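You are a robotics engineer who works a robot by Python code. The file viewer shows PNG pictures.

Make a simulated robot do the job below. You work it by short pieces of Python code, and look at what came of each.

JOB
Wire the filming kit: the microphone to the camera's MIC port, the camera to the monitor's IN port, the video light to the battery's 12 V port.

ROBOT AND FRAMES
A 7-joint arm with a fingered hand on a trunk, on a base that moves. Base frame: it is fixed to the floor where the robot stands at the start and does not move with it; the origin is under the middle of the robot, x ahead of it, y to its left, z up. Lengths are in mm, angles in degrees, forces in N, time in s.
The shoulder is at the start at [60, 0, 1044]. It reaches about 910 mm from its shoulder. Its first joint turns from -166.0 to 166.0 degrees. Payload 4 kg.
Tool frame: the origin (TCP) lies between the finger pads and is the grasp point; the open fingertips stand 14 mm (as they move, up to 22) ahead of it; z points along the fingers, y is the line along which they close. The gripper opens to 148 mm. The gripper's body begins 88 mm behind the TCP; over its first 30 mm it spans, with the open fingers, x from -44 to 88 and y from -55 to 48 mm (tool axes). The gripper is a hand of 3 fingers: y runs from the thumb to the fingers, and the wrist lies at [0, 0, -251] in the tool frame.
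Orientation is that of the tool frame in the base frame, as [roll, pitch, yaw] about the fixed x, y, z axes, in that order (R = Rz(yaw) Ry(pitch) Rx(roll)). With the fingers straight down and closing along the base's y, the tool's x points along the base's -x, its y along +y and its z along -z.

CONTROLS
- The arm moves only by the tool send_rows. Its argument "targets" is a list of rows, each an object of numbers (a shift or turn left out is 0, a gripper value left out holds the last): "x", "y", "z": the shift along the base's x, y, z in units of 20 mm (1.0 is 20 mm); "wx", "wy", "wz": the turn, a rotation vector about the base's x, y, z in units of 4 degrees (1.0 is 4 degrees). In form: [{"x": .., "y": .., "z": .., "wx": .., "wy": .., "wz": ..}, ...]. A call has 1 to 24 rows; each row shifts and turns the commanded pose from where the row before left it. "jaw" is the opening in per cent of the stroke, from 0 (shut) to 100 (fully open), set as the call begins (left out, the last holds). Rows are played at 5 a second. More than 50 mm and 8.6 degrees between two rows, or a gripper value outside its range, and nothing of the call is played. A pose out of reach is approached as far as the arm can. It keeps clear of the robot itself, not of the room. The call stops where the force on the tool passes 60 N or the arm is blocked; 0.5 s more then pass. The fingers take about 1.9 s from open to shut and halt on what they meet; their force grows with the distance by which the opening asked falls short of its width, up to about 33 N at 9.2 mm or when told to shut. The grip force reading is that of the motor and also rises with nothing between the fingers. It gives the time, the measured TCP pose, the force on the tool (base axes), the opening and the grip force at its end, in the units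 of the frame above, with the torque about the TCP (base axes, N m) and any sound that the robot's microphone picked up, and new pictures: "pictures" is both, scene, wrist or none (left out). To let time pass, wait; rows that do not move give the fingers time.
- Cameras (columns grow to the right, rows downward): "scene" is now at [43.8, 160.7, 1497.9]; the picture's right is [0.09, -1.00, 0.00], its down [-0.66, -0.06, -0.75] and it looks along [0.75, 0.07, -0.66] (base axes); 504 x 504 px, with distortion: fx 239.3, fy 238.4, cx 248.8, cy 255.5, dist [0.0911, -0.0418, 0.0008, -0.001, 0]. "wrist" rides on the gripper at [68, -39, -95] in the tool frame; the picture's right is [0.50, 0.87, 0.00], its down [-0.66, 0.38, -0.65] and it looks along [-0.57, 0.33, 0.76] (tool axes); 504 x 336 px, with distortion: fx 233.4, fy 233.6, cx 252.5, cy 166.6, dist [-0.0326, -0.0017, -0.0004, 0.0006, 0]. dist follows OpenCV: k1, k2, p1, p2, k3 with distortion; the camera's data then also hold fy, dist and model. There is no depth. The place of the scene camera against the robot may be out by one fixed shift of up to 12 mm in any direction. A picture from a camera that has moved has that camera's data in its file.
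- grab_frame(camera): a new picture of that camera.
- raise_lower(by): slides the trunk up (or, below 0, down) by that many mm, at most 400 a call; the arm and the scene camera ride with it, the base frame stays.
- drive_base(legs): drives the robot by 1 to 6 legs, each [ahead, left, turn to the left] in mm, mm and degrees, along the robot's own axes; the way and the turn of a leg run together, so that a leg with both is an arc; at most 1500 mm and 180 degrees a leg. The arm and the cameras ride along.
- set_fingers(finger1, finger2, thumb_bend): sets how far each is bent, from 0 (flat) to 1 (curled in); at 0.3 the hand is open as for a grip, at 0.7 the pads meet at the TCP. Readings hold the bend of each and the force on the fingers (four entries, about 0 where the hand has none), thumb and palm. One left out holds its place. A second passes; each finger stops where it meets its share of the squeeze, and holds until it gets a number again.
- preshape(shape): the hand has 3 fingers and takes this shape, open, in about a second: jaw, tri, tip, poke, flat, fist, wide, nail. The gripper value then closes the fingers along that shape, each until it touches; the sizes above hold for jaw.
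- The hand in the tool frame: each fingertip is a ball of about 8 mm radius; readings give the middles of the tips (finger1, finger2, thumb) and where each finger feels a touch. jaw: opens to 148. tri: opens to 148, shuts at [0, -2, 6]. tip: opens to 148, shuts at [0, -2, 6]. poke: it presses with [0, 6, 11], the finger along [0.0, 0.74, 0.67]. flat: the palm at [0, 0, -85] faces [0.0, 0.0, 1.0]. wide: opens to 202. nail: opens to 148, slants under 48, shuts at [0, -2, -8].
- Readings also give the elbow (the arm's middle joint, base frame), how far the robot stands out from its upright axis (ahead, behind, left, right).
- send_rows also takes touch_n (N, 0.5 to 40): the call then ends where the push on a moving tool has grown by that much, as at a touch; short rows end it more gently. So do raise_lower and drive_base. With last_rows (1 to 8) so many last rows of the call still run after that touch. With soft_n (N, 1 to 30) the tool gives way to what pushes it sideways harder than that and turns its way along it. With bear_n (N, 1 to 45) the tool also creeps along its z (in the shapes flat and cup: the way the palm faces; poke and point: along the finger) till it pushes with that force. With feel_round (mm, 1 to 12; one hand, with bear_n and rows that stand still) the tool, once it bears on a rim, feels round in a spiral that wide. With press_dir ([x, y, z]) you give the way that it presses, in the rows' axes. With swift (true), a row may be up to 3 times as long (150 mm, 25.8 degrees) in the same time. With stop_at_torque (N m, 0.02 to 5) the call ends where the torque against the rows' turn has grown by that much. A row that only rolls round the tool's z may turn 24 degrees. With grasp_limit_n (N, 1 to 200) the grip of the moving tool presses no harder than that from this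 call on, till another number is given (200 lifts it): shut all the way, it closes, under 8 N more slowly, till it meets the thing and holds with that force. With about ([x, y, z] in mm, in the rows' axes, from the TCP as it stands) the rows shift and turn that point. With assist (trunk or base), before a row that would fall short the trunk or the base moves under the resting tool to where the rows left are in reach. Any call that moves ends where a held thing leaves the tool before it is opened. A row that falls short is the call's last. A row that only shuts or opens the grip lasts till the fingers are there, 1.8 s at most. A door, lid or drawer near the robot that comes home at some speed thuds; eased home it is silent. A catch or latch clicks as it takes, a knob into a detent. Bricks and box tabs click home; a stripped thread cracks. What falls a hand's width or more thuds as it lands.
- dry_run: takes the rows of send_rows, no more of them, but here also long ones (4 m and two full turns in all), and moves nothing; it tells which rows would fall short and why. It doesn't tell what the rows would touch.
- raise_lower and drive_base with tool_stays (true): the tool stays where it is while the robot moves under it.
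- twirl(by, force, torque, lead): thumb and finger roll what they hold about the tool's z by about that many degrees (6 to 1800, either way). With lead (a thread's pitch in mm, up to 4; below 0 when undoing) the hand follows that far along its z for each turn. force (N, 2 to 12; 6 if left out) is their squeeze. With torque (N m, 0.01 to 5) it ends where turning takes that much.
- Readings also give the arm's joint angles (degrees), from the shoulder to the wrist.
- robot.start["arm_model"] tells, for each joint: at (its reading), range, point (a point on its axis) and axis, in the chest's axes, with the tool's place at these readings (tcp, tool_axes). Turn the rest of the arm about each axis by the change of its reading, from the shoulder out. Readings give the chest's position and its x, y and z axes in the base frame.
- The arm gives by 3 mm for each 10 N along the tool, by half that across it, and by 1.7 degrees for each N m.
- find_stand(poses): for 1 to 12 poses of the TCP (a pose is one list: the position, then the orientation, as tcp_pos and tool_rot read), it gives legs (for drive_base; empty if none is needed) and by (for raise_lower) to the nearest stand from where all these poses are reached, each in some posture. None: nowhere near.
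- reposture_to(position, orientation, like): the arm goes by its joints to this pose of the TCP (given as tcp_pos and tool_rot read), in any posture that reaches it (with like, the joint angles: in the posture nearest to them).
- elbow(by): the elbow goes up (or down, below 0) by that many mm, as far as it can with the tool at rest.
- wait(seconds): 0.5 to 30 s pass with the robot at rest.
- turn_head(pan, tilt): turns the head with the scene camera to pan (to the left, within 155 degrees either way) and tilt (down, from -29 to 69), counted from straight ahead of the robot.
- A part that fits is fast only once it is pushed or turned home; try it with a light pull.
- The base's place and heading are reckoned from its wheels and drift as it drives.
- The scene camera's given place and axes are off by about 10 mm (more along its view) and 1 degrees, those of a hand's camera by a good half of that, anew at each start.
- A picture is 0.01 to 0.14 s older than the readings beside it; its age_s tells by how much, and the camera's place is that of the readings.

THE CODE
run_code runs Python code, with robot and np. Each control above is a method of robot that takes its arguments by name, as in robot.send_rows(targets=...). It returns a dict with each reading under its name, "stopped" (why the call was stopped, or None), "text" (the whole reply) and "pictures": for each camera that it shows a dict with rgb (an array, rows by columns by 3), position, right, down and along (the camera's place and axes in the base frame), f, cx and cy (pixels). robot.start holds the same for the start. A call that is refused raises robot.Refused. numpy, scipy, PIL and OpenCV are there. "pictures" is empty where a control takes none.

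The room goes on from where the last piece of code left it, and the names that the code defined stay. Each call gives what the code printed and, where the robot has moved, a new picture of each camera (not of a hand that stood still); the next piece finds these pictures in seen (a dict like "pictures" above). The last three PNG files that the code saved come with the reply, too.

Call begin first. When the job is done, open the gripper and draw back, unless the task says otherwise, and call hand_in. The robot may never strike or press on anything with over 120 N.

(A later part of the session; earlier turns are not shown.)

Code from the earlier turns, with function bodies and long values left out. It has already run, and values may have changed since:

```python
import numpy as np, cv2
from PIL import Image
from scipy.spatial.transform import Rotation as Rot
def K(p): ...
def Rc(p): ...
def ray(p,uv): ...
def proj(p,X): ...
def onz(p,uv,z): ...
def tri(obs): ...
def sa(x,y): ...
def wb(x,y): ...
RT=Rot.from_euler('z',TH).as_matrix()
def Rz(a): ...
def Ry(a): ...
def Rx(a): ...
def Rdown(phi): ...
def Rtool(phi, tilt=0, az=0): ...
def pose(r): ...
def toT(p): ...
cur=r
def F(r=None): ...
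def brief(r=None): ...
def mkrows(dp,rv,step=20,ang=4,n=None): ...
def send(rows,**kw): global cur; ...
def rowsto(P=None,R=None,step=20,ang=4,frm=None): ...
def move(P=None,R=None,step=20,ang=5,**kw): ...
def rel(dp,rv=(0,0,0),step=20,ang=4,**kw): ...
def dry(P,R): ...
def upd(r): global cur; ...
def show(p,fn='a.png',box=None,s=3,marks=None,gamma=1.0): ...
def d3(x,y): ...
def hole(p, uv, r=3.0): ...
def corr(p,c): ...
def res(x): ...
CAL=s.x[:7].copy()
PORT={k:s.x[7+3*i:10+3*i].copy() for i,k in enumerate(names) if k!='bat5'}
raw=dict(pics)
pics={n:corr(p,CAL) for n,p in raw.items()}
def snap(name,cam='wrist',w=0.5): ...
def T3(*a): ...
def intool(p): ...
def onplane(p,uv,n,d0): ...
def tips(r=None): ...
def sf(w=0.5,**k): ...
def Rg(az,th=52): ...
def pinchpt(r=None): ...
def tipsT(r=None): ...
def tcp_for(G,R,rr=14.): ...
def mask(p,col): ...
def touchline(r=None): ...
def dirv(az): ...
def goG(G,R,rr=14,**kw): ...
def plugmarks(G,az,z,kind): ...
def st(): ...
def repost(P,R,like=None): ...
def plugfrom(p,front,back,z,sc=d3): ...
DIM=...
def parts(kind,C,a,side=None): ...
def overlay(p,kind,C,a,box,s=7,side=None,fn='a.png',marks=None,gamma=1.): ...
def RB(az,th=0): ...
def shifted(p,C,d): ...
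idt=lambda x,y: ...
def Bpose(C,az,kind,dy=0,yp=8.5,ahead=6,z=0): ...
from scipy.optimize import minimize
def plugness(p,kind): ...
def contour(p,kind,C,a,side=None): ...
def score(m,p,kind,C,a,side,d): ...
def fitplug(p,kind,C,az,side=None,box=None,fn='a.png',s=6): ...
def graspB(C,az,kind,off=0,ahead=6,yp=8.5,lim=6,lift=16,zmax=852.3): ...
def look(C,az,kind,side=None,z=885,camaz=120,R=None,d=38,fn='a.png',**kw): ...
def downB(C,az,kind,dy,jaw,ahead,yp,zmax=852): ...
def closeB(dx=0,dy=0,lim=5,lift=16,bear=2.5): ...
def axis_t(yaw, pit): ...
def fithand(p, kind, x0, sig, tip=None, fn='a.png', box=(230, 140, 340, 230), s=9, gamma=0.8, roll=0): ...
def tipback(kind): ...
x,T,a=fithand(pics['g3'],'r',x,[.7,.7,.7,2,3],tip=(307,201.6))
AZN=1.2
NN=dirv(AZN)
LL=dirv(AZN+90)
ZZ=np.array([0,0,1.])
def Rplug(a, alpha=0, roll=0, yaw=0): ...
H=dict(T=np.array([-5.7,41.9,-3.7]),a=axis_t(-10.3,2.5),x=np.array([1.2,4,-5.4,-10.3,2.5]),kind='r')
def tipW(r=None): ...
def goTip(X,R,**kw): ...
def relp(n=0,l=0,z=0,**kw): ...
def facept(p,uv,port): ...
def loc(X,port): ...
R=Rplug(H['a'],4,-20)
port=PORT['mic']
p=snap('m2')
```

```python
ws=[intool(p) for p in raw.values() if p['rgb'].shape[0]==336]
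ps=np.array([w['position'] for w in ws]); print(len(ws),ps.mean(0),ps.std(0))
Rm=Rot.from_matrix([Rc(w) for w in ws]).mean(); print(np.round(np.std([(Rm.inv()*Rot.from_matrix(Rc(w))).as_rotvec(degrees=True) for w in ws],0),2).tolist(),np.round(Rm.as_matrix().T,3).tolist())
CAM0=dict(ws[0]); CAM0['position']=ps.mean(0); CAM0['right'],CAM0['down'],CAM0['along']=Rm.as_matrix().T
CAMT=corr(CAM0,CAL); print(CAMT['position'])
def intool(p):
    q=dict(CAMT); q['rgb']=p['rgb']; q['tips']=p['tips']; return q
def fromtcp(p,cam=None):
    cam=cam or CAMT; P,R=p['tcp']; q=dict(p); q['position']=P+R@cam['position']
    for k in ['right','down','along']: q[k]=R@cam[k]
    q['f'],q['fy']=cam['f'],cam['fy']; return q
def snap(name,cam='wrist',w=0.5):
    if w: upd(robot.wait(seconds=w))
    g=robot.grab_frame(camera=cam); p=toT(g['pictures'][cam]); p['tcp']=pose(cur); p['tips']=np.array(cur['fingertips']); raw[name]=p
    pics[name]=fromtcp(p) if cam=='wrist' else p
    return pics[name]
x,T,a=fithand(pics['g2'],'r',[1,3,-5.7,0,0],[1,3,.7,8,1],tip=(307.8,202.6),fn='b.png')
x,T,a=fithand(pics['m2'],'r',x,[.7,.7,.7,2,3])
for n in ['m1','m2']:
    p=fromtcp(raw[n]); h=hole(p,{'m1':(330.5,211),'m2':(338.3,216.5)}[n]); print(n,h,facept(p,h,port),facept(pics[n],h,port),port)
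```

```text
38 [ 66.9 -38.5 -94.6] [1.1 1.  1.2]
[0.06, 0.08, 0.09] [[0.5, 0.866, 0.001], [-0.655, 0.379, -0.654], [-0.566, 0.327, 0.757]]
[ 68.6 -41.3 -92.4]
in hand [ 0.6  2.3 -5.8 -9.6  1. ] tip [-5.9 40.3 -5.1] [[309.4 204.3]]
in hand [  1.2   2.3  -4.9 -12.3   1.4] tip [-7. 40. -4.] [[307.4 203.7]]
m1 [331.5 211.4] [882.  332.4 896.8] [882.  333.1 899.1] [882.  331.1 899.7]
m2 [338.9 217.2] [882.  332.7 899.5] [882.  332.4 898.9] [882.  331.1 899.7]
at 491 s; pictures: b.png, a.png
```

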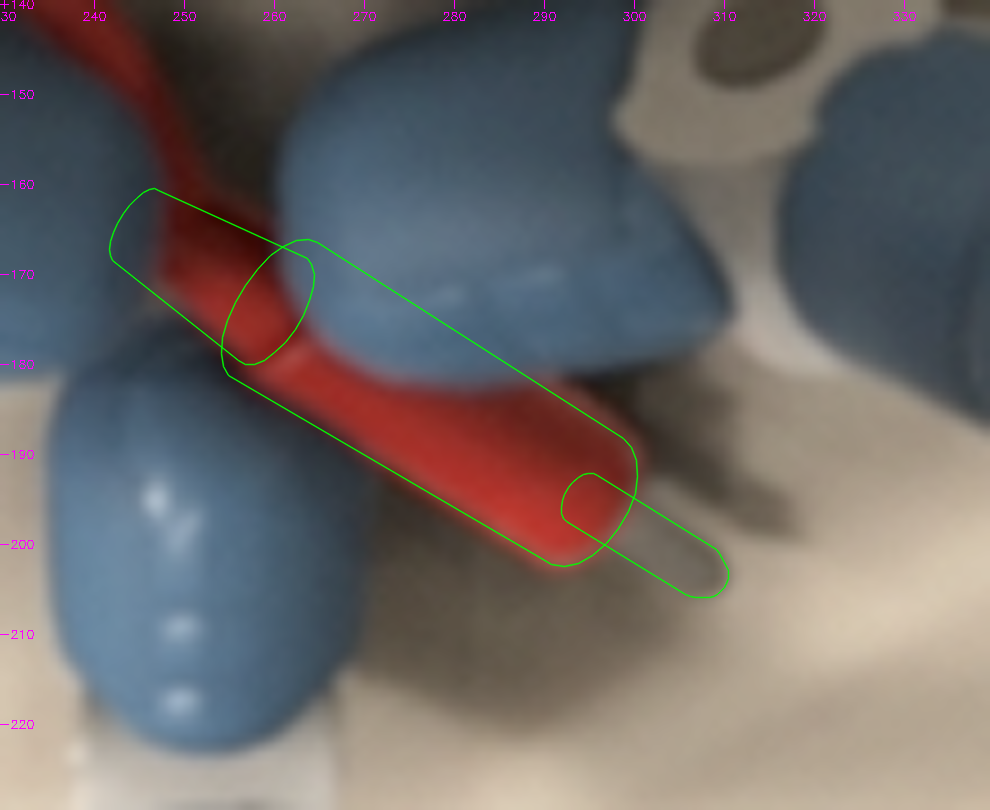

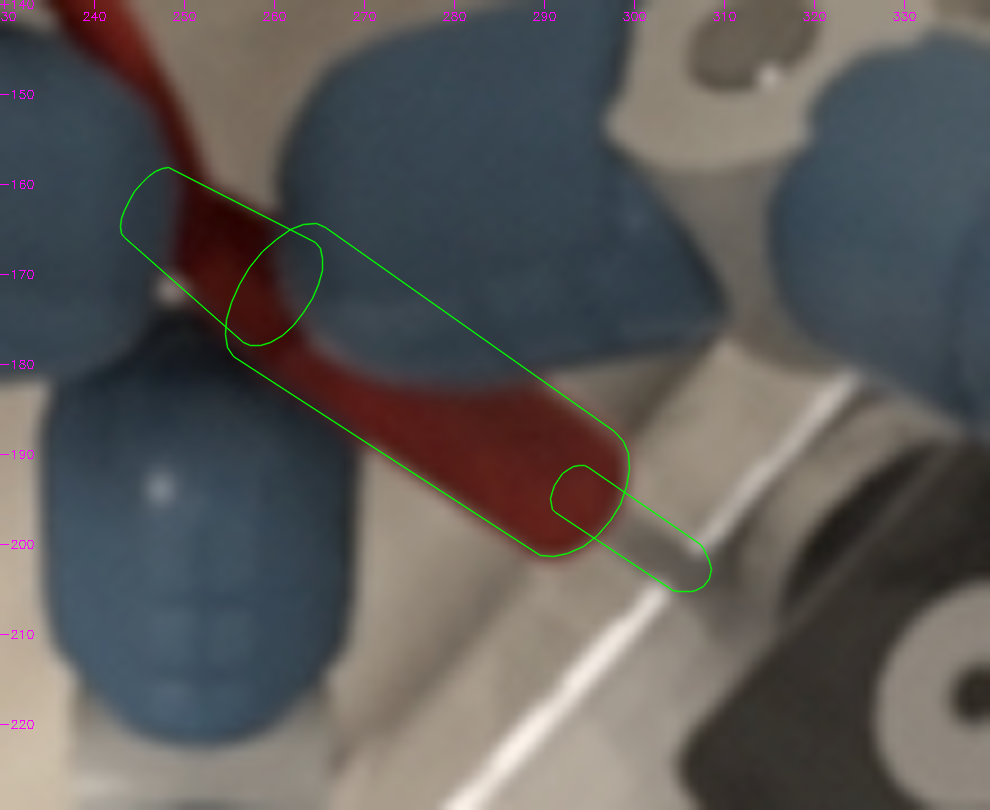

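```python
H.update(T=np.array([-6.7,40.1,-4.2]),a=axis_t(-11.5,1.4),x=x)
port=np.array([882,332.6,898.6])
R=Rplug(H['a'],4,-20)
def aim(name,port,guess=None,box=(280,175,350,235),fn='a.png',s=14):
    p=snap(name); uv=proj(p,port)[0] if guess is None else guess; h=hole(p,uv)
    if h is None or np.linalg.norm(h-uv)>6: print('no hole',h,uv); h=uv
    X=facept(p,h,port); d=loc(tipW(),X); print('hole px',h,'port',X,'tip rel (n,l,z)',d)
    show(p,fn,box,s,marks=np.vstack([h,proj(p,tipW())]),gamma=.7); return X,d
goTip(port-NN*14,R,step=5); X,d=aim('m3',port,fn='b.png')
relp(-5-d[0],-d[1],-d[2],step=2); X,d=aim('m4',X); brief(); st()
```

```text
hole px [322.8 211.4] port [882.  333.5 898.6] tip rel (n,l,z) [-14.6  -0.7   0. ]
hole px [312.6 207.4] port [882.  333.  898.6] tip rel (n,l,z) [-4.8  0.4 -0.3]
t495 stop: None P [837.2 333.2 889.9] z [0.09, 0.34, -0.94] F [ 0.3 -0.3  0.4] w 9.0 g 4.9 ff [3.8, 2.9, 0.0, 0.0, 2.4, 0.0] J [-18, 69, 15, 37, 3, 62, 8] 
   ff [3.8, 2.9, 0.0, 0.0, 2.4, 0.0] g 4.9 w 9.0 tips [[11.3, 5.7, -9.5], [-9.9, 3.1, -9.2], [-0.5, -12.4, -8.6]] F [ 0.3 -0.3  0.4] touch [[4.6, 6.1, -7.3], [-4.3, 6.3, -5.4], [0.9, -5.8, -7.0]]
at 495 s; pictures: scene, wrist, b.png, a.png
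```

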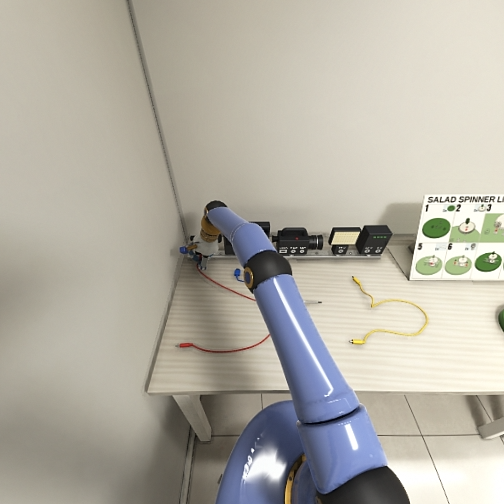

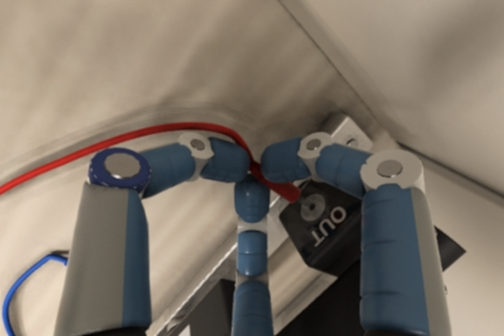

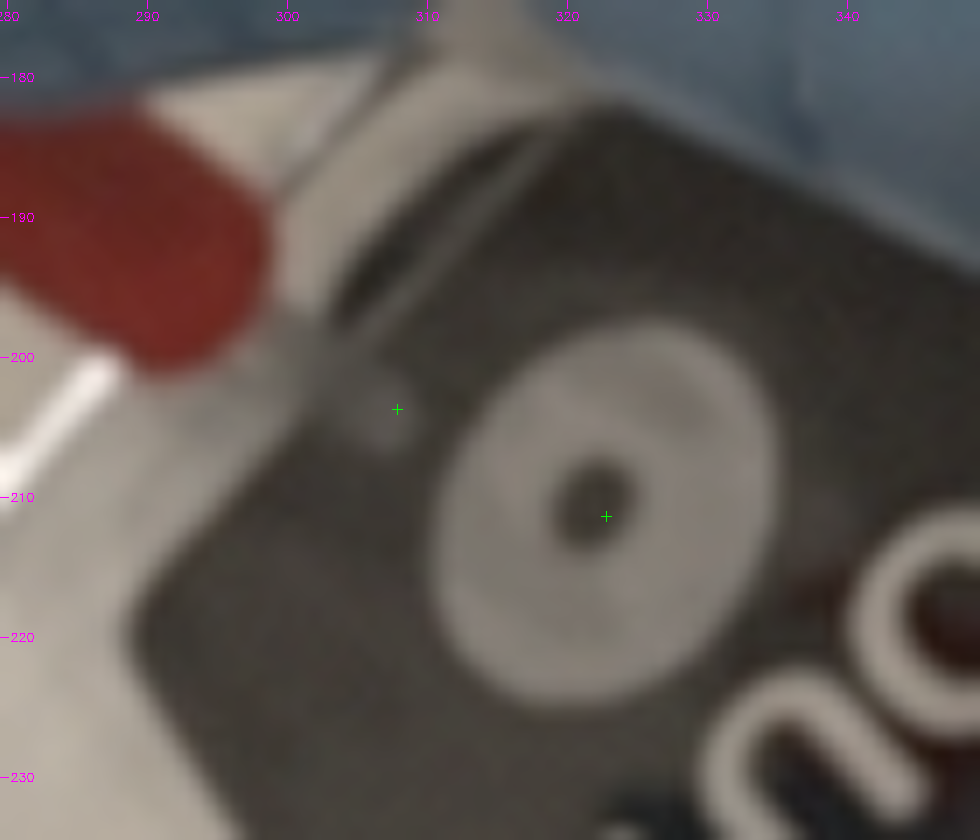

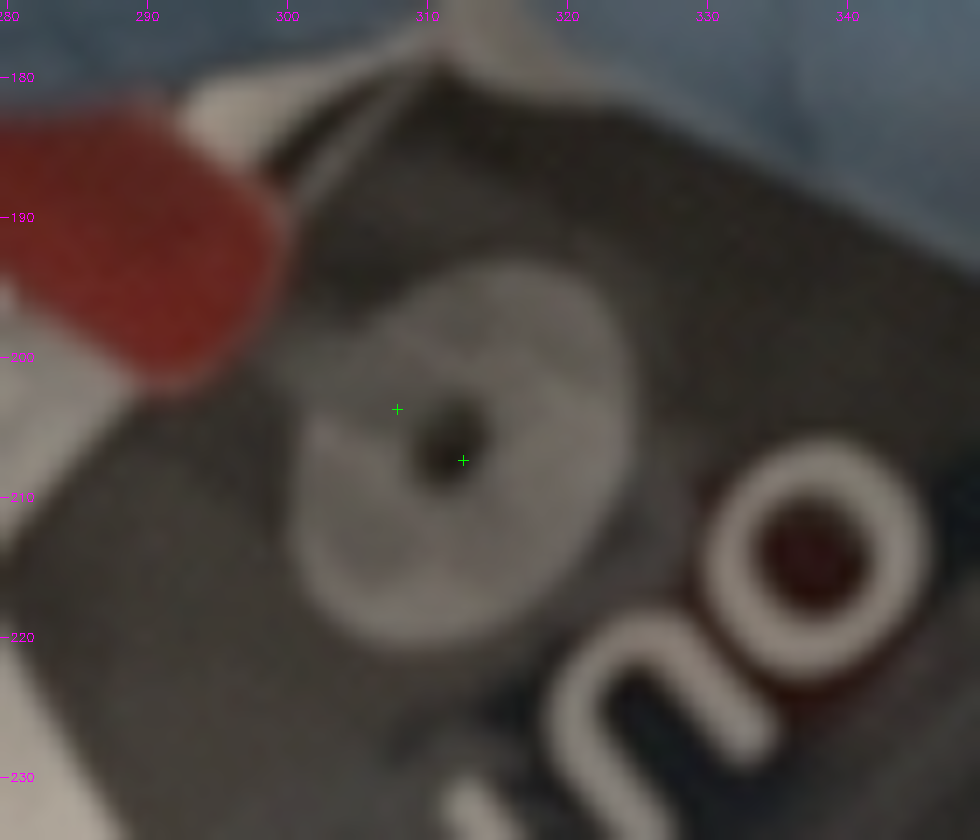

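```python
def darkc(p,uv,r=5):
    g=cv2.GaussianBlur(p['rgb'].astype(np.float32).mean(2),(0,0),.6); uv=np.array(uv,float)
    Y,X=np.mgrid[:g.shape[0],:g.shape[1]]
    for i in range(4):
        m=(X-uv[0])**2+(Y-uv[1])**2<=r*r; lo=g[m].min(); hi=np.percentile(g[m],80); w=np.clip((lo+.55*(hi-lo))-g,0,None)*m
        uv=np.array([(w*X).sum(),(w*Y).sum()])/w.sum()
    return uv
p=pics['m4']; h=darkc(p,(311.6,206.2)); X=facept(p,h,port-NN*.7); d=loc(tipW(),X); print(h,X,d)
relp(0,-d[1],-d[2]); port=X
def FN(r=None): f=F(r); return np.array([f@NN,f@LL,f[2]])
def stp(port): print('  tip',loc(tipW(),port),'F(n,l,z)',FN(),'ff',cur['finger forces'],'w',cur['width'],'stop',(cur['stopped'] or '')[:60],[l for l in cur['text'].split('\n') if 'sound' in l or 'click' in l or 'hear' in l])
relp(9,step=.6,touch_n=1.2); stp(port)
p=snap('m5'); stp(port); show(p,'a.png',(280,175,350,235),14,marks=np.vstack([proj(p,port),proj(p,tipW())]),gamma=.6);
```

```text
[311.7 206.4] [881.3 333.1 898.2] [-4.1  0.2  0.1]
STOPPED stopped in row 13: the force on the tool changed by as much as was asked; the commanded pose now lies on the row's line, as far along as the tool got
  tip [ 1.7 -0.9  0.9] F(n,l,z) [-2.  -0.8 -0.6] ff [4.3, 2.8, 0.1, 0.1, 3.0, 0.1] w 8.9 stop stopped in row 13: the force on the tool changed by as much  []
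  tip [ 1.4 -0.4  0.9] F(n,l,z) [-1.8 -0.1 -0.1] ff [4.3, 3.0, 0.0, 0.1, 3.0, 0.0] w 8.9 stop  []
at 499 s; pictures: scene, wrist, a.png
```

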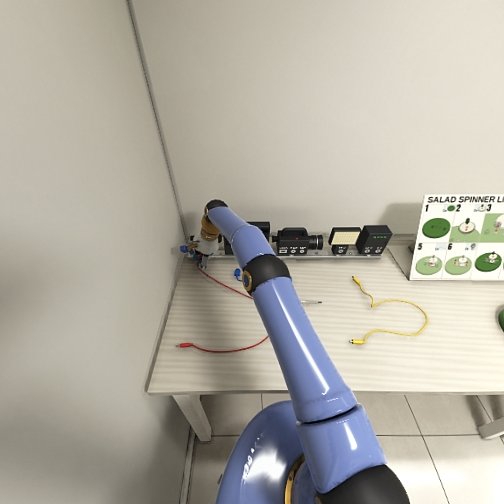

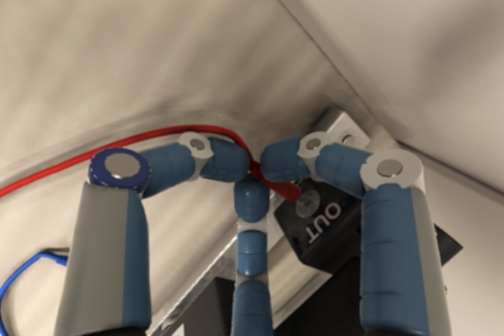

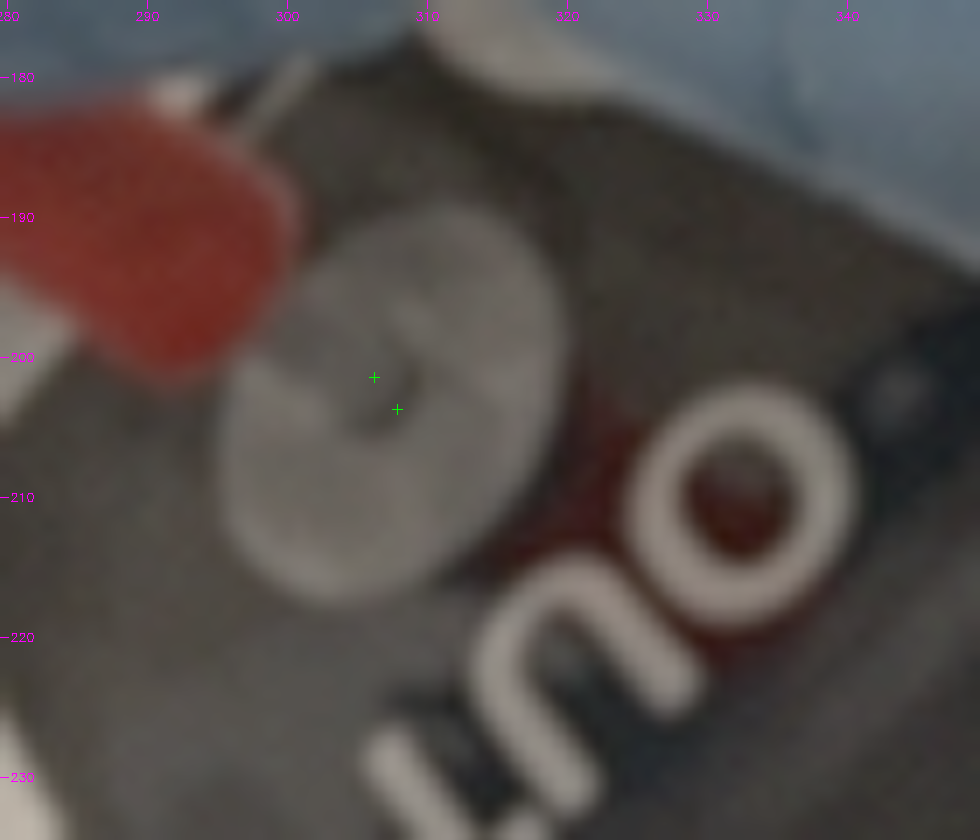

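```python
def pushsteps(port,n,step=1.,fmax=6,box=(250,160,340,230),s=6,l=0,z=0):
    ims=[]
    for i in range(n):
        send(mkrows(NN*step+LL*l+ZZ*z,[0,0,0],n=1)+[{}]*2); stp(port)
        ims.append(show(snap('t',w=0),None,box,s,gamma=.6))
        if -FN()[0]>fmax or cur['stopped']: break
    ims=ims[-6:]
    while len(ims)%3: ims.append(np.zeros_like(ims[0]))
    Image.fromarray(np.vstack([np.hstack(ims[i:i+3]) for i in range(0,len(ims),3)])).save('a.png')
pushsteps(port,5,1,5)
```

```text
tip [ 1.3 -1.1 -0.6] F(n,l,z) [-1.9  0.2 -0.6] ff [4.2, 3.0, 0.0, 0.1, 3.2, 0.0] w 8.9 stop  []
  tip [ 2.8 -0.1 -0.5] F(n,l,z) [-3.5  0.4 -0.6] ff [4.1, 3.1, 0.1, 0.0, 3.8, 0.0] w 9.0 stop  []
  tip [3.5 0.8 0.9] F(n,l,z) [-5.  -0.  -0.3] ff [4.2, 3.0, 0.0, 0.0, 4.4, 0.0] w 9.0 stop  []
at 501 s; pictures: scene, wrist, a.png
```

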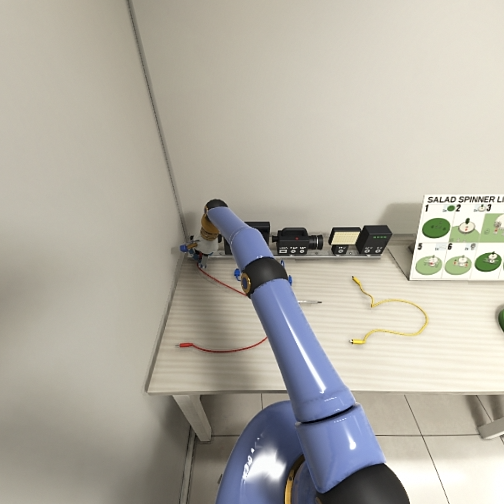

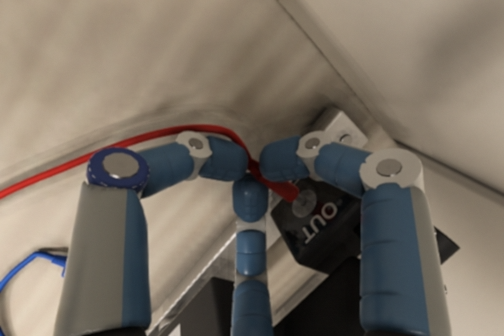

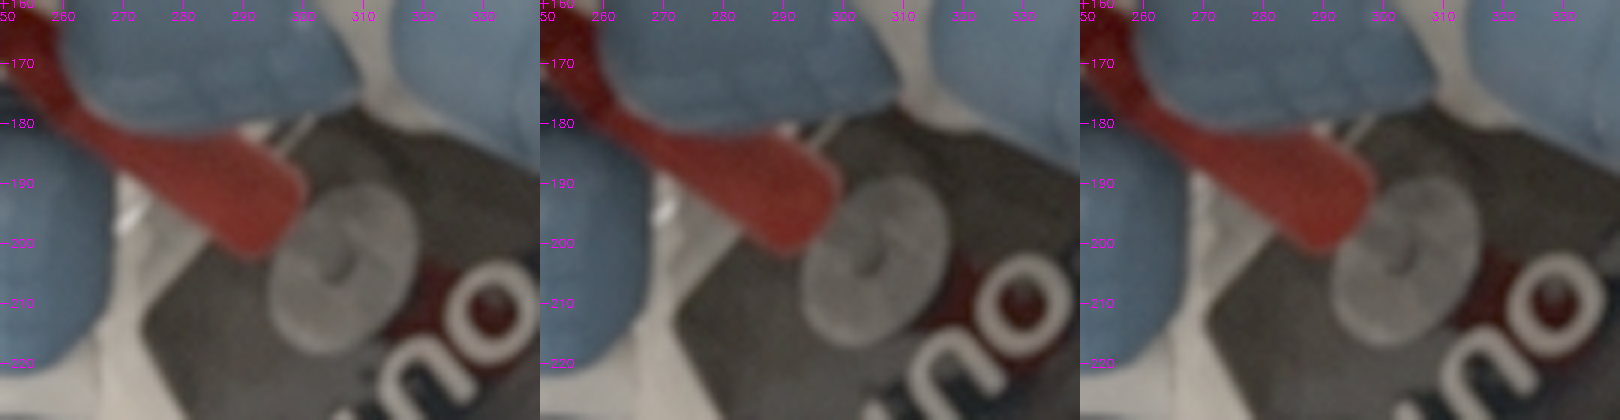

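```python
send([{}]*3,jaw=0,grasp_limit_n=9); stp(port); st()
pushsteps(port,6,.8,9.5)
```

```text
tip [3.5 0.7 1. ] F(n,l,z) [-4.8  0.1 -0.5] ff [8.4, 5.3, 0.0, 0.0, 7.0, 0.1] w 7.9 stop  []
   ff [8.4, 5.3, 0.0, 0.0, 7.0, 0.1] g 9.1 w 7.9 tips [[11.0, 4.1, -8.1], [-8.8, 2.9, -9.3], [0.3, -11.9, -8.4]] F [-4.8 -0.  -0.5] touch [[6.4, 4.9, -6.5], [-3.0, 3.3, -3.7], [1.9, -8.3, -6.2]]
  tip [3.5 0.7 1. ] F(n,l,z) [-5.2 -0.5 -0.7] ff [8.4, 5.4, 0.0, 0.1, 7.0, 0.0] w 7.9 stop  []
  tip [4.  0.7 0.9] F(n,l,z) [-6.4  0.3 -0.5] ff [8.5, 5.8, 0.0, 0.0, 7.7, 0.1] w 7.8 stop  []
  tip [5.4 1.1 1.8] F(n,l,z) [-7.9  0.1 -0.7] ff [8.6, 5.6, 0.0, 0.1, 8.7, 0.1] w 7.6 stop  []
  tip [ 6.1  0.  -0. ] F(n,l,z) [-8.4 -0.1 -0.6] ff [8.8, 5.8, 0.0, 0.0, 9.1, 0.0] w 7.6 stop  []
  tip [ 6.2  0.1 -0. ] F(n,l,z) [-8.2 -0.2 -0.4] ff [8.8, 5.8, 0.0, 0.0, 9.1, 0.0] w 7.6 stop  []
  tip [7.7 0.5 0.3] F(n,l,z) [-10.1   0.1  -0.9] ff [8.9, 5.8, 0.0, 0.1, 9.8, 0.1] w 7.6 stop  []
at 506 s; pictures: scene, wrist, a.png
```

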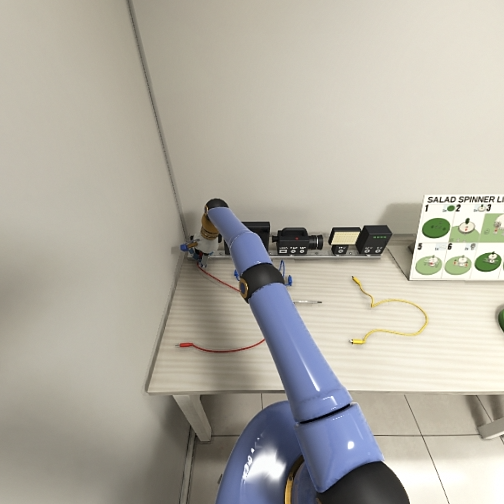

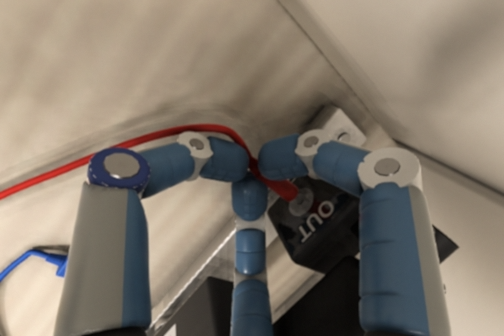

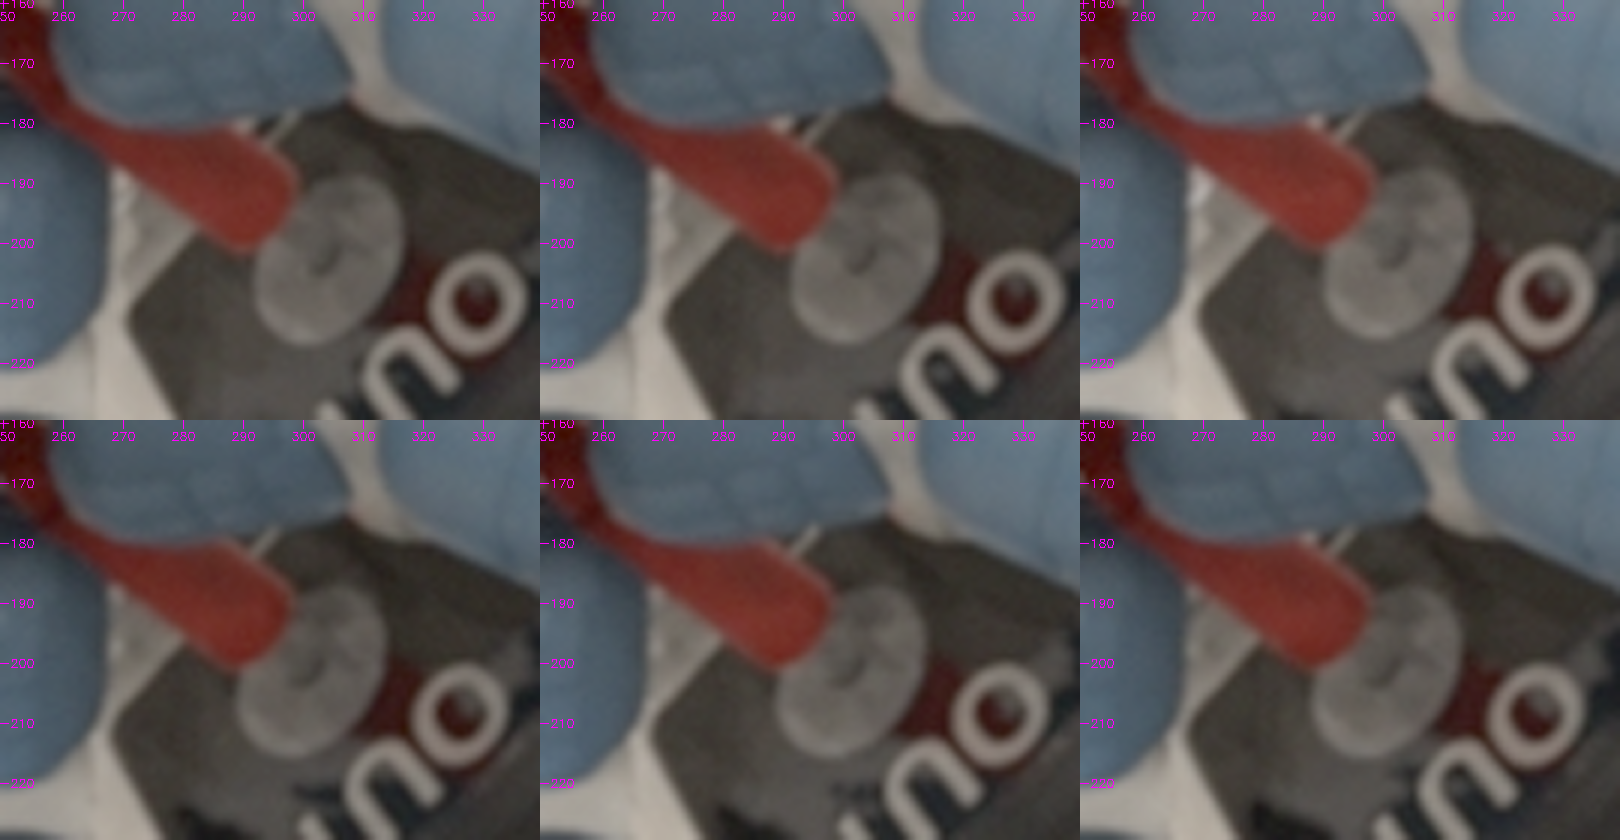

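```python
p=snap('m6'); stp(port); show(p,'b.png',(270,170,330,225),16,gamma=.6)
pushsteps(port,6,.8,14)
```

```text
tip [7.7 0.5 0.3] F(n,l,z) [-10.4   0.5  -0.8] ff [8.7, 5.9, 0.0, 0.0, 9.8, 0.0] w 7.6 stop  []
  tip [ 7.1 -0.4  2.1] F(n,l,z) [-10.7  -0.1  -0.5] ff [8.9, 5.6, 0.0, 0.1, 10.1, 0.0] w 7.6 stop  []
  tip [9.2 0.2 0.1] F(n,l,z) [-12.4  -1.    0.1] ff [9.5, 5.6, 0.0, 0.0, 11.3, 0.1] w 8.0 stop  []
  tip [ 9.2 -0.3  0.5] F(n,l,z) [-9.9 -0.5  0.7] ff [10.7, 5.0, 0.0, 0.0, 11.2, 0.0] w 8.0 stop  []
  tip [8.4 0.5 1.5] F(n,l,z) [-10.9   0.2   1.8] ff [11.7, 5.5, 0.0, 0.0, 11.6, 0.0] w 8.0 stop  []
  tip [8.4 0.5 1.5] F(n,l,z) [-9.8 -0.4  0.9] ff [11.7, 5.4, 0.0, 0.0, 11.6, 0.0] w 8.0 stop  []
  tip [8.4 0.5 1.5] F(n,l,z) [-10.   -0.    1.4] ff [11.7, 5.5, 0.1, 0.1, 11.7, 0.0] w 8.0 stop  []
at 511 s; pictures: scene, wrist, b.png, a.png
```

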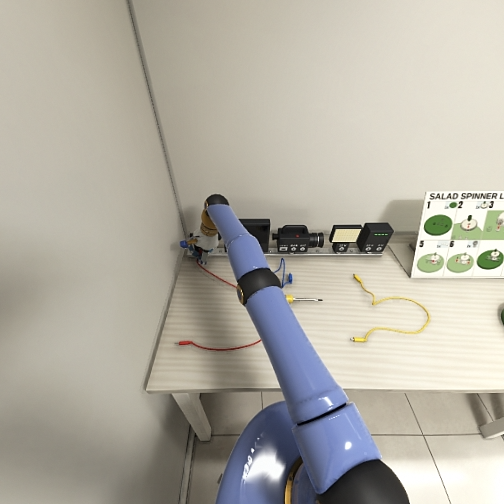

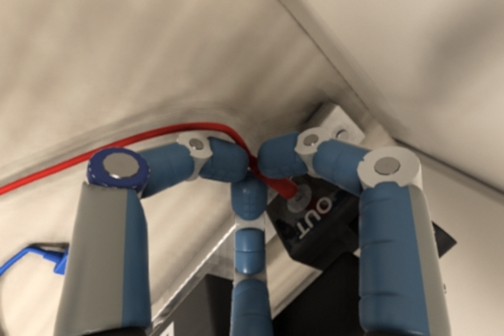

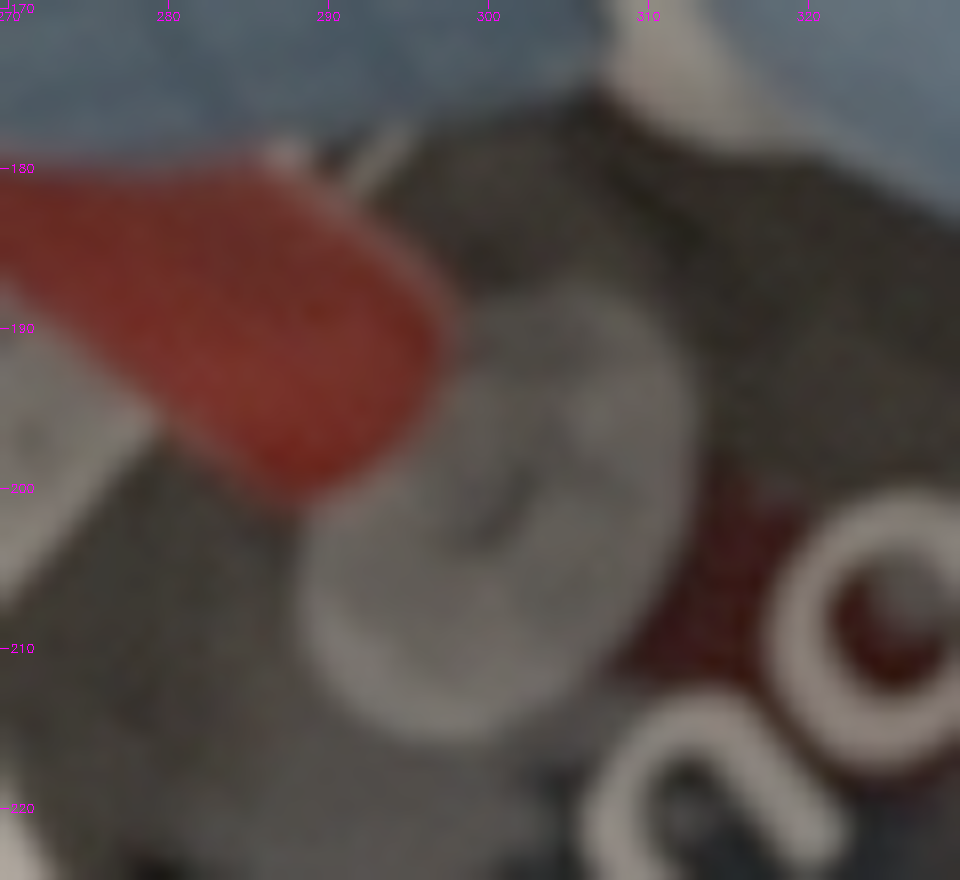

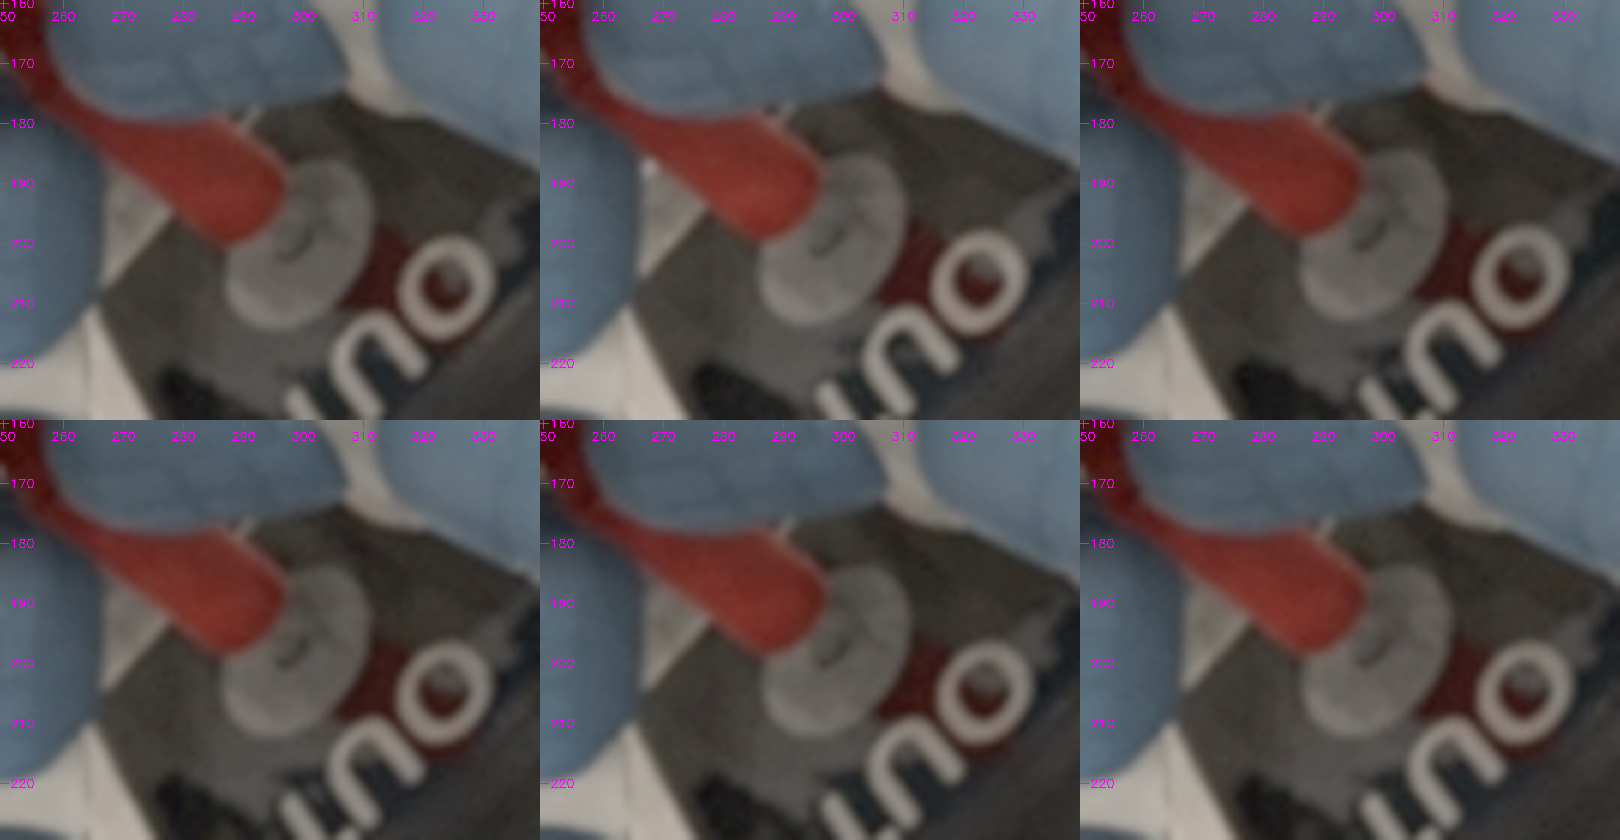

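```python
print(cur['text'])
upd(robot.wait(seconds=1)); stp(port); brief()
print(robot.dry_run(targets=mkrows(NN*15,[0,0,0],step=3))['text'])
```

```text
time: 510.5
tcp_pos: [761.7, 502.8, 891.5]
tool_rot: [170.4, -18.5, 116.6]
ft_force: [-10.5, -1.2, 1.1]
mean force: [-9.75, -2.3, 1.4]
ft_torque: [0.03, -0.03, 0.08]
width: 8.0
grip_force: 9.4
shape: nail
bend: [0.73, 0.75, 0.61]
finger forces: [11.7, 5.5, 0.1, 0.1, 11.7, 0.0]
fingertips: [[12.0, 3.7, -8.0], [-7.3, 1.5, -8.6], [0.1, -12.5, -8.7]]
touch: [[7.2, 2.6, -6.0], [-0.6, 2.8, -3.2], [4.2, -9.1, -5.3]]
joint angles: [-21.2, 78.3, 4.9, 15.6, 12.4, 74.3, 6.5]
elbow: [492.8, 229.9, 1107.9]
joints allow a turn about the tool's z of: [160.0, -180.0]
trunk travel left (down, up): [-512.0, 78.0]
robot x, y, heading: [152.1, 32.4, 11.7]
stands out: [741.0, 324.0, 383.0, 293.0]
chest position: [150.8, 33.1, 1076.6]
chest axes: [[0.978, 0.2088, 0.0008], [-0.2088, 0.978, -0.0001], [-0.0008, -0.0001, 1.0]]
head pan, tilt: [0.0, 45.0]
  tip [8.4 0.5 1.5] F(n,l,z) [-9.9 -0.2  1.2] ff [11.6, 5.4, 0.0, 0.1, 11.6, 0.1] w 8.0 stop  []
t512 stop: None P [849.6 333.4 891.5] z [0.08, 0.34, -0.94] F [-9.9 -0.5  1.2] w 8.0 g 9.5 ff [11.6, 5.4, 0.0, 0.1, 11.6, 0.1] J [-21, 78, 5, 16, 12, 74, 6] 
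would fall short: row 1 (row 1: the arm is stretched; short by 4.0 mm and 0.0 degrees; no clear posture reaches the last pose from here; it does with the base 100.0 mm ahead and 0.0 to the left; it does with the tool turned by [6.0, -13.0, -5.0] degrees about the base axes; with assist the robot looks for a place from which the rows are in reach)
fingertips at the last pose, as now bent (base frame): [[778.0, 514.0, 902.0], [784.0, 496.0, 896.0], [767.0, 497.0, 896.0]]
at 512 s; pictures: scene, wrist
```

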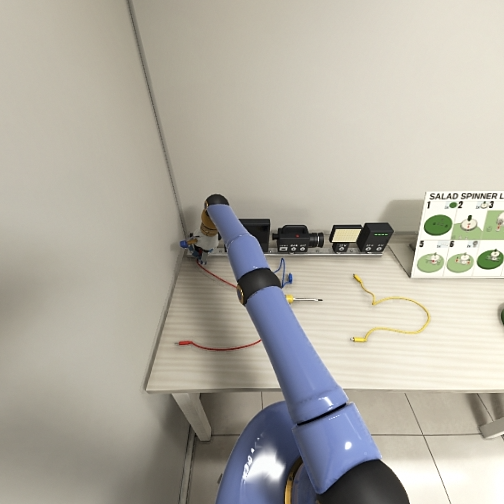

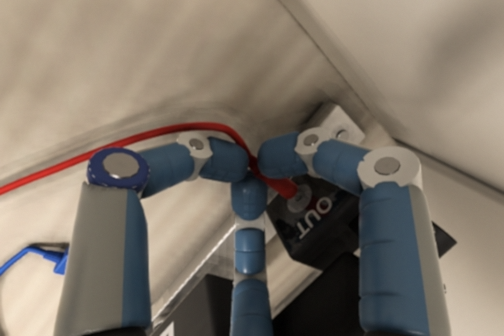

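```python
relp(-5,step=1); upd(robot.wait(seconds=.5)); stp(port); brief()
def touches(n=4):
    ts=[]
    for i in range(n):
        upd(robot.wait(seconds=.5)); t=cur.get('touch')
        if t: ts.append([x if x is not None else [np.nan]*3 for x in t])
    return np.nanmean(np.array(ts,float),0)
tc=touches(); print(tc)
p=snap('m7'); x,T,a=fithand(p,'r',np.r_[(tc[0]+tc[1])/2,-15,1],[.5,3,.7,6,5],box=(230,140,330,225))
h=hole(p,proj(p,port)[0]); print(h)
```

```text
tip [6.8 0.1 0.8] F(n,l,z) [-1.5  0.3  2. ] ff [12.0, 4.9, 0.0, 0.1, 10.7, 0.0] w 7.0 stop  []
t513 stop: None P [848.1 333.2 890.7] z [0.09, 0.34, -0.94] F [-1.5  0.3  2. ] w 7.0 g 9.4 ff [12.0, 4.9, 0.0, 0.1, 10.7, 0.0] J [-21, 73, 5, 25, 13, 69, 6] 
[[ 7.3  5.1 -5.9]
 [-0.8  4.1 -2.9]
 [ 3.8 -6.8 -5. ]]
in hand [  3.1   2.5  -4.6 -15.    1.8] tip [-6.9 39.8 -3.4] [[307.1 202.7]]
None
at 516 s; pictures: scene, wrist, a.png
```

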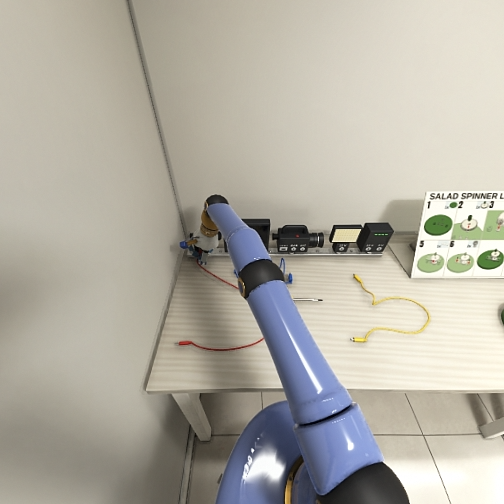

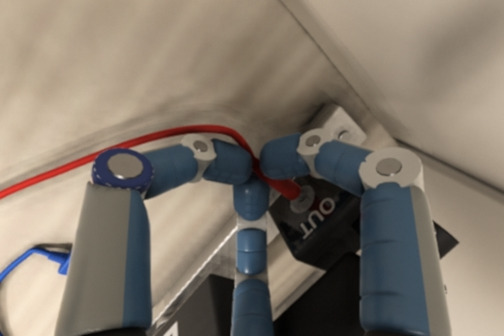

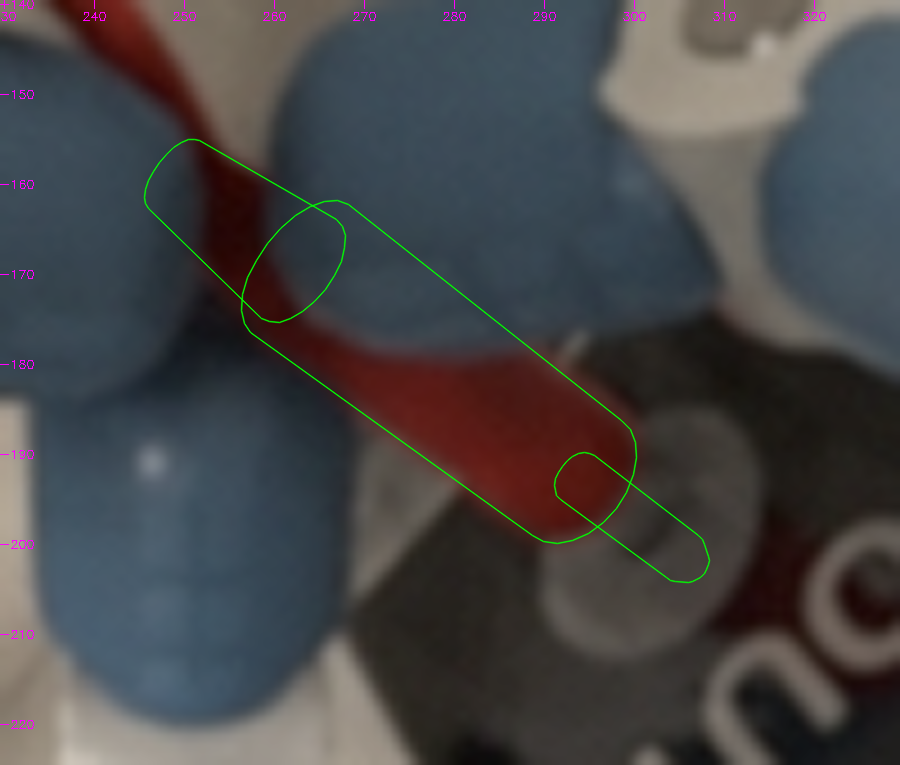

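```python
def hold(n=3): return send([{}]*n)
def nullF(port,it=3,g=.55,dn=0,dead=.3,fmax=15,quiet=False):
    for i in range(it):
        f=FN(); c=np.clip(g*np.where(np.abs(f)>dead,f,0),-1,1)
        send(mkrows(NN*dn+LL*c[1]+ZZ*c[2],[0,0,0],n=1)+[{}]*4)
        if not quiet: stp(port)
        if -FN()[0]>fmax or cur['stopped'] or 'click' in cur['text']: break
hold(); nullF(port,3)
def tiltabout(deg,pt,step=2):
    ab=(RT@pose(cur)[1]@np.array(pt,float)).tolist()
    send(mkrows([0,0,0],-LL*deg,ang=step)+[{}]*4,about=ab)
tiltabout(4,[3,4,-4.6]); stp(port); nullF(port,2)
tiltabout(4,[3,4,-4.6]); stp(port); nullF(port,2); brief(); st()
show(snap('t',w=0),'a.png',(230,140,330,225),9,gamma=.7);
```

```text
tip [ 6.6 -0.9  0.9] F(n,l,z) [-0.7  1.1  0.6] ff [11.9, 5.4, 0.1, 0.1, 10.8, 0.0] w 6.5 stop  []
  tip [ 6.6 -0.9  0.9] F(n,l,z) [-0.5  0.5  0.8] ff [11.9, 5.4, 0.0, 0.0, 10.8, 0.0] w 6.5 stop  []
  tip [ 6.5 -0.4  1.4] F(n,l,z) [-1.3  0.5  0.1] ff [11.2, 5.8, 0.0, 0.1, 10.6, 0.0] w 6.2 stop  []
  tip [5.5 1.3 3.1] F(n,l,z) [-1.9  0.1 -0.2] ff [10.5, 6.2, 0.0, 0.1, 10.3, 0.0] w 6.2 stop  []
  tip [5.5 1.3 3.1] F(n,l,z) [-1.9  0.2  0.1] ff [10.5, 6.1, 0.0, 0.0, 10.3, 0.0] w 6.2 stop  []
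  tip [5.5 1.3 3.1] F(n,l,z) [-2.1  0.4  0.3] ff [10.6, 6.1, 0.1, 0.0, 10.3, 0.1] w 6.2 stop  []
  tip [4.9 0.7 6.2] F(n,l,z) [-3.   0.1 -0. ] ff [10.4, 5.9, 0.1, 0.1, 10.6, 0.0] w 6.5 stop  []
  tip [4.9 0.7 6.3] F(n,l,z) [-4.  -0.2  0.2] ff [10.4, 5.9, 0.0, 0.0, 10.4, 0.2] w 6.5 stop  []
  tip [4.9 0.7 6.3] F(n,l,z) [-4.5 -0.3  0.2] ff [10.4, 5.9, 0.0, 0.0, 10.4, 0.0] w 6.5 stop  []
t527 stop: None P [847.6 333.8 890.8] z [0.21, 0.34, -0.92] F [-4.5 -0.4  0.2] w 6.5 g 9.0 ff [10.4, 5.9, 0.0, 0.0, 10.4, 0.0] J [-21, 62, 5, 49, 12, 50, 2] 
   ff [10.4, 5.9, 0.0, 0.0, 10.4, 0.0] g 9.0 w 6.5 tips [[11.9, 5.4, -8.3], [-8.3, 1.9, -9.0], [0.4, -9.9, -10.0]] F [-4.5 -0.4  0.2] touch [[5.4, 6.4, -4.2], [-1.4, 2.5, -3.2], [3.0, -5.2, -5.2]]
at 527 s; pictures: scene, wrist, a.png
```

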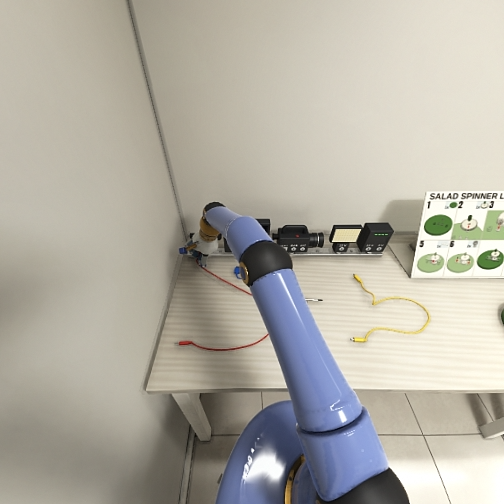

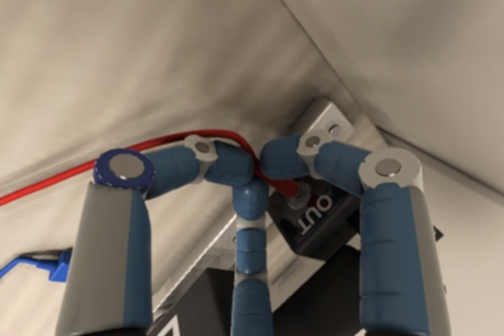

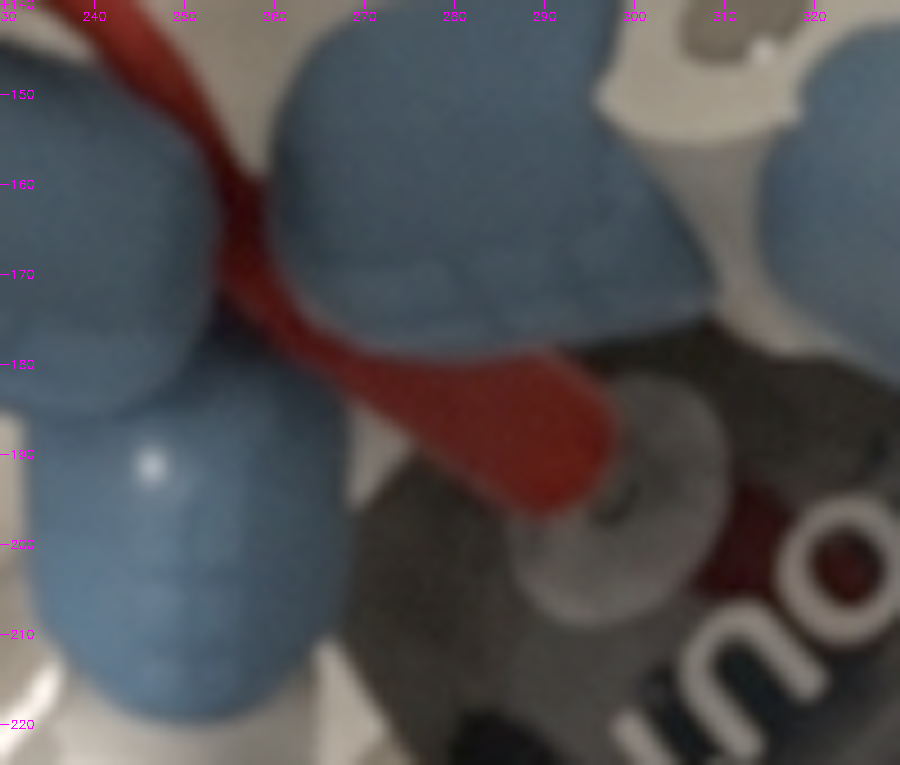

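```python
def pushN(port,n,dn=1.,fmax=14,box=(230,140,330,225),s=5):
    ims=[]
    for i in range(n):
        nullF(port,1,dn=dn); ims.append(show(snap('t',w=0),None,box,s,gamma=.7))
        if -FN()[0]>fmax or cur['stopped'] or 'click' in cur['text']: break
    ims=ims[-6:]
    while len(ims)%3: ims.append(np.zeros_like(ims[0]))
    Image.fromarray(np.vstack([np.hstack(ims[i:i+3]) for i in range(0,len(ims),3)])).save('a.png'); st()
pushN(port,6,1.2,13)
```

```text
tip [ 4.6 -0.5  7.6] F(n,l,z) [-6.4 -0.6  0. ] ff [10.6, 6.2, 0.0, 0.0, 11.5, 0.0] w 6.6 stop  []
  tip [ 5.  -0.9  7.5] F(n,l,z) [-8.4  0.1 -0.2] ff [10.6, 6.6, 0.0, 0.0, 11.7, 0.1] w 6.6 stop  []
  tip [6.4 0.6 6.9] F(n,l,z) [-8.9  0.6  0. ] ff [10.7, 6.7, 0.0, 0.1, 11.8, 0.0] w 6.6 stop  []
  tip [5.2 0.9 6.9] F(n,l,z) [-10.8  -0.6   0.5] ff [10.6, 6.7, 0.0, 0.0, 12.3, 0.0] w 7.0 stop  []
  tip [ 8.4 -0.8  7.5] F(n,l,z) [-11.2  -0.5   0.5] ff [11.7, 6.1, 0.0, 0.0, 12.3, 0.1] w 6.8 stop  []
  tip [8.9 0.6 6.5] F(n,l,z) [-11.3  -0.1   0.5] ff [12.1, 6.1, 0.1, 0.0, 11.8, 0.0] w 6.5 stop  []
   ff [12.1, 6.1, 0.1, 0.0, 11.8, 0.0] g 9.2 w 6.5 tips [[14.2, 2.2, -7.3], [-7.7, 0.9, -9.4], [0.3, -11.2, -9.7]] F [-11.3  -0.4   0.5] touch [[7.9, 2.9, -5.0], [-2.0, -1.4, -4.7], [3.6, -7.0, -5.8]]
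at 534 s; pictures: scene, wrist, a.png
```

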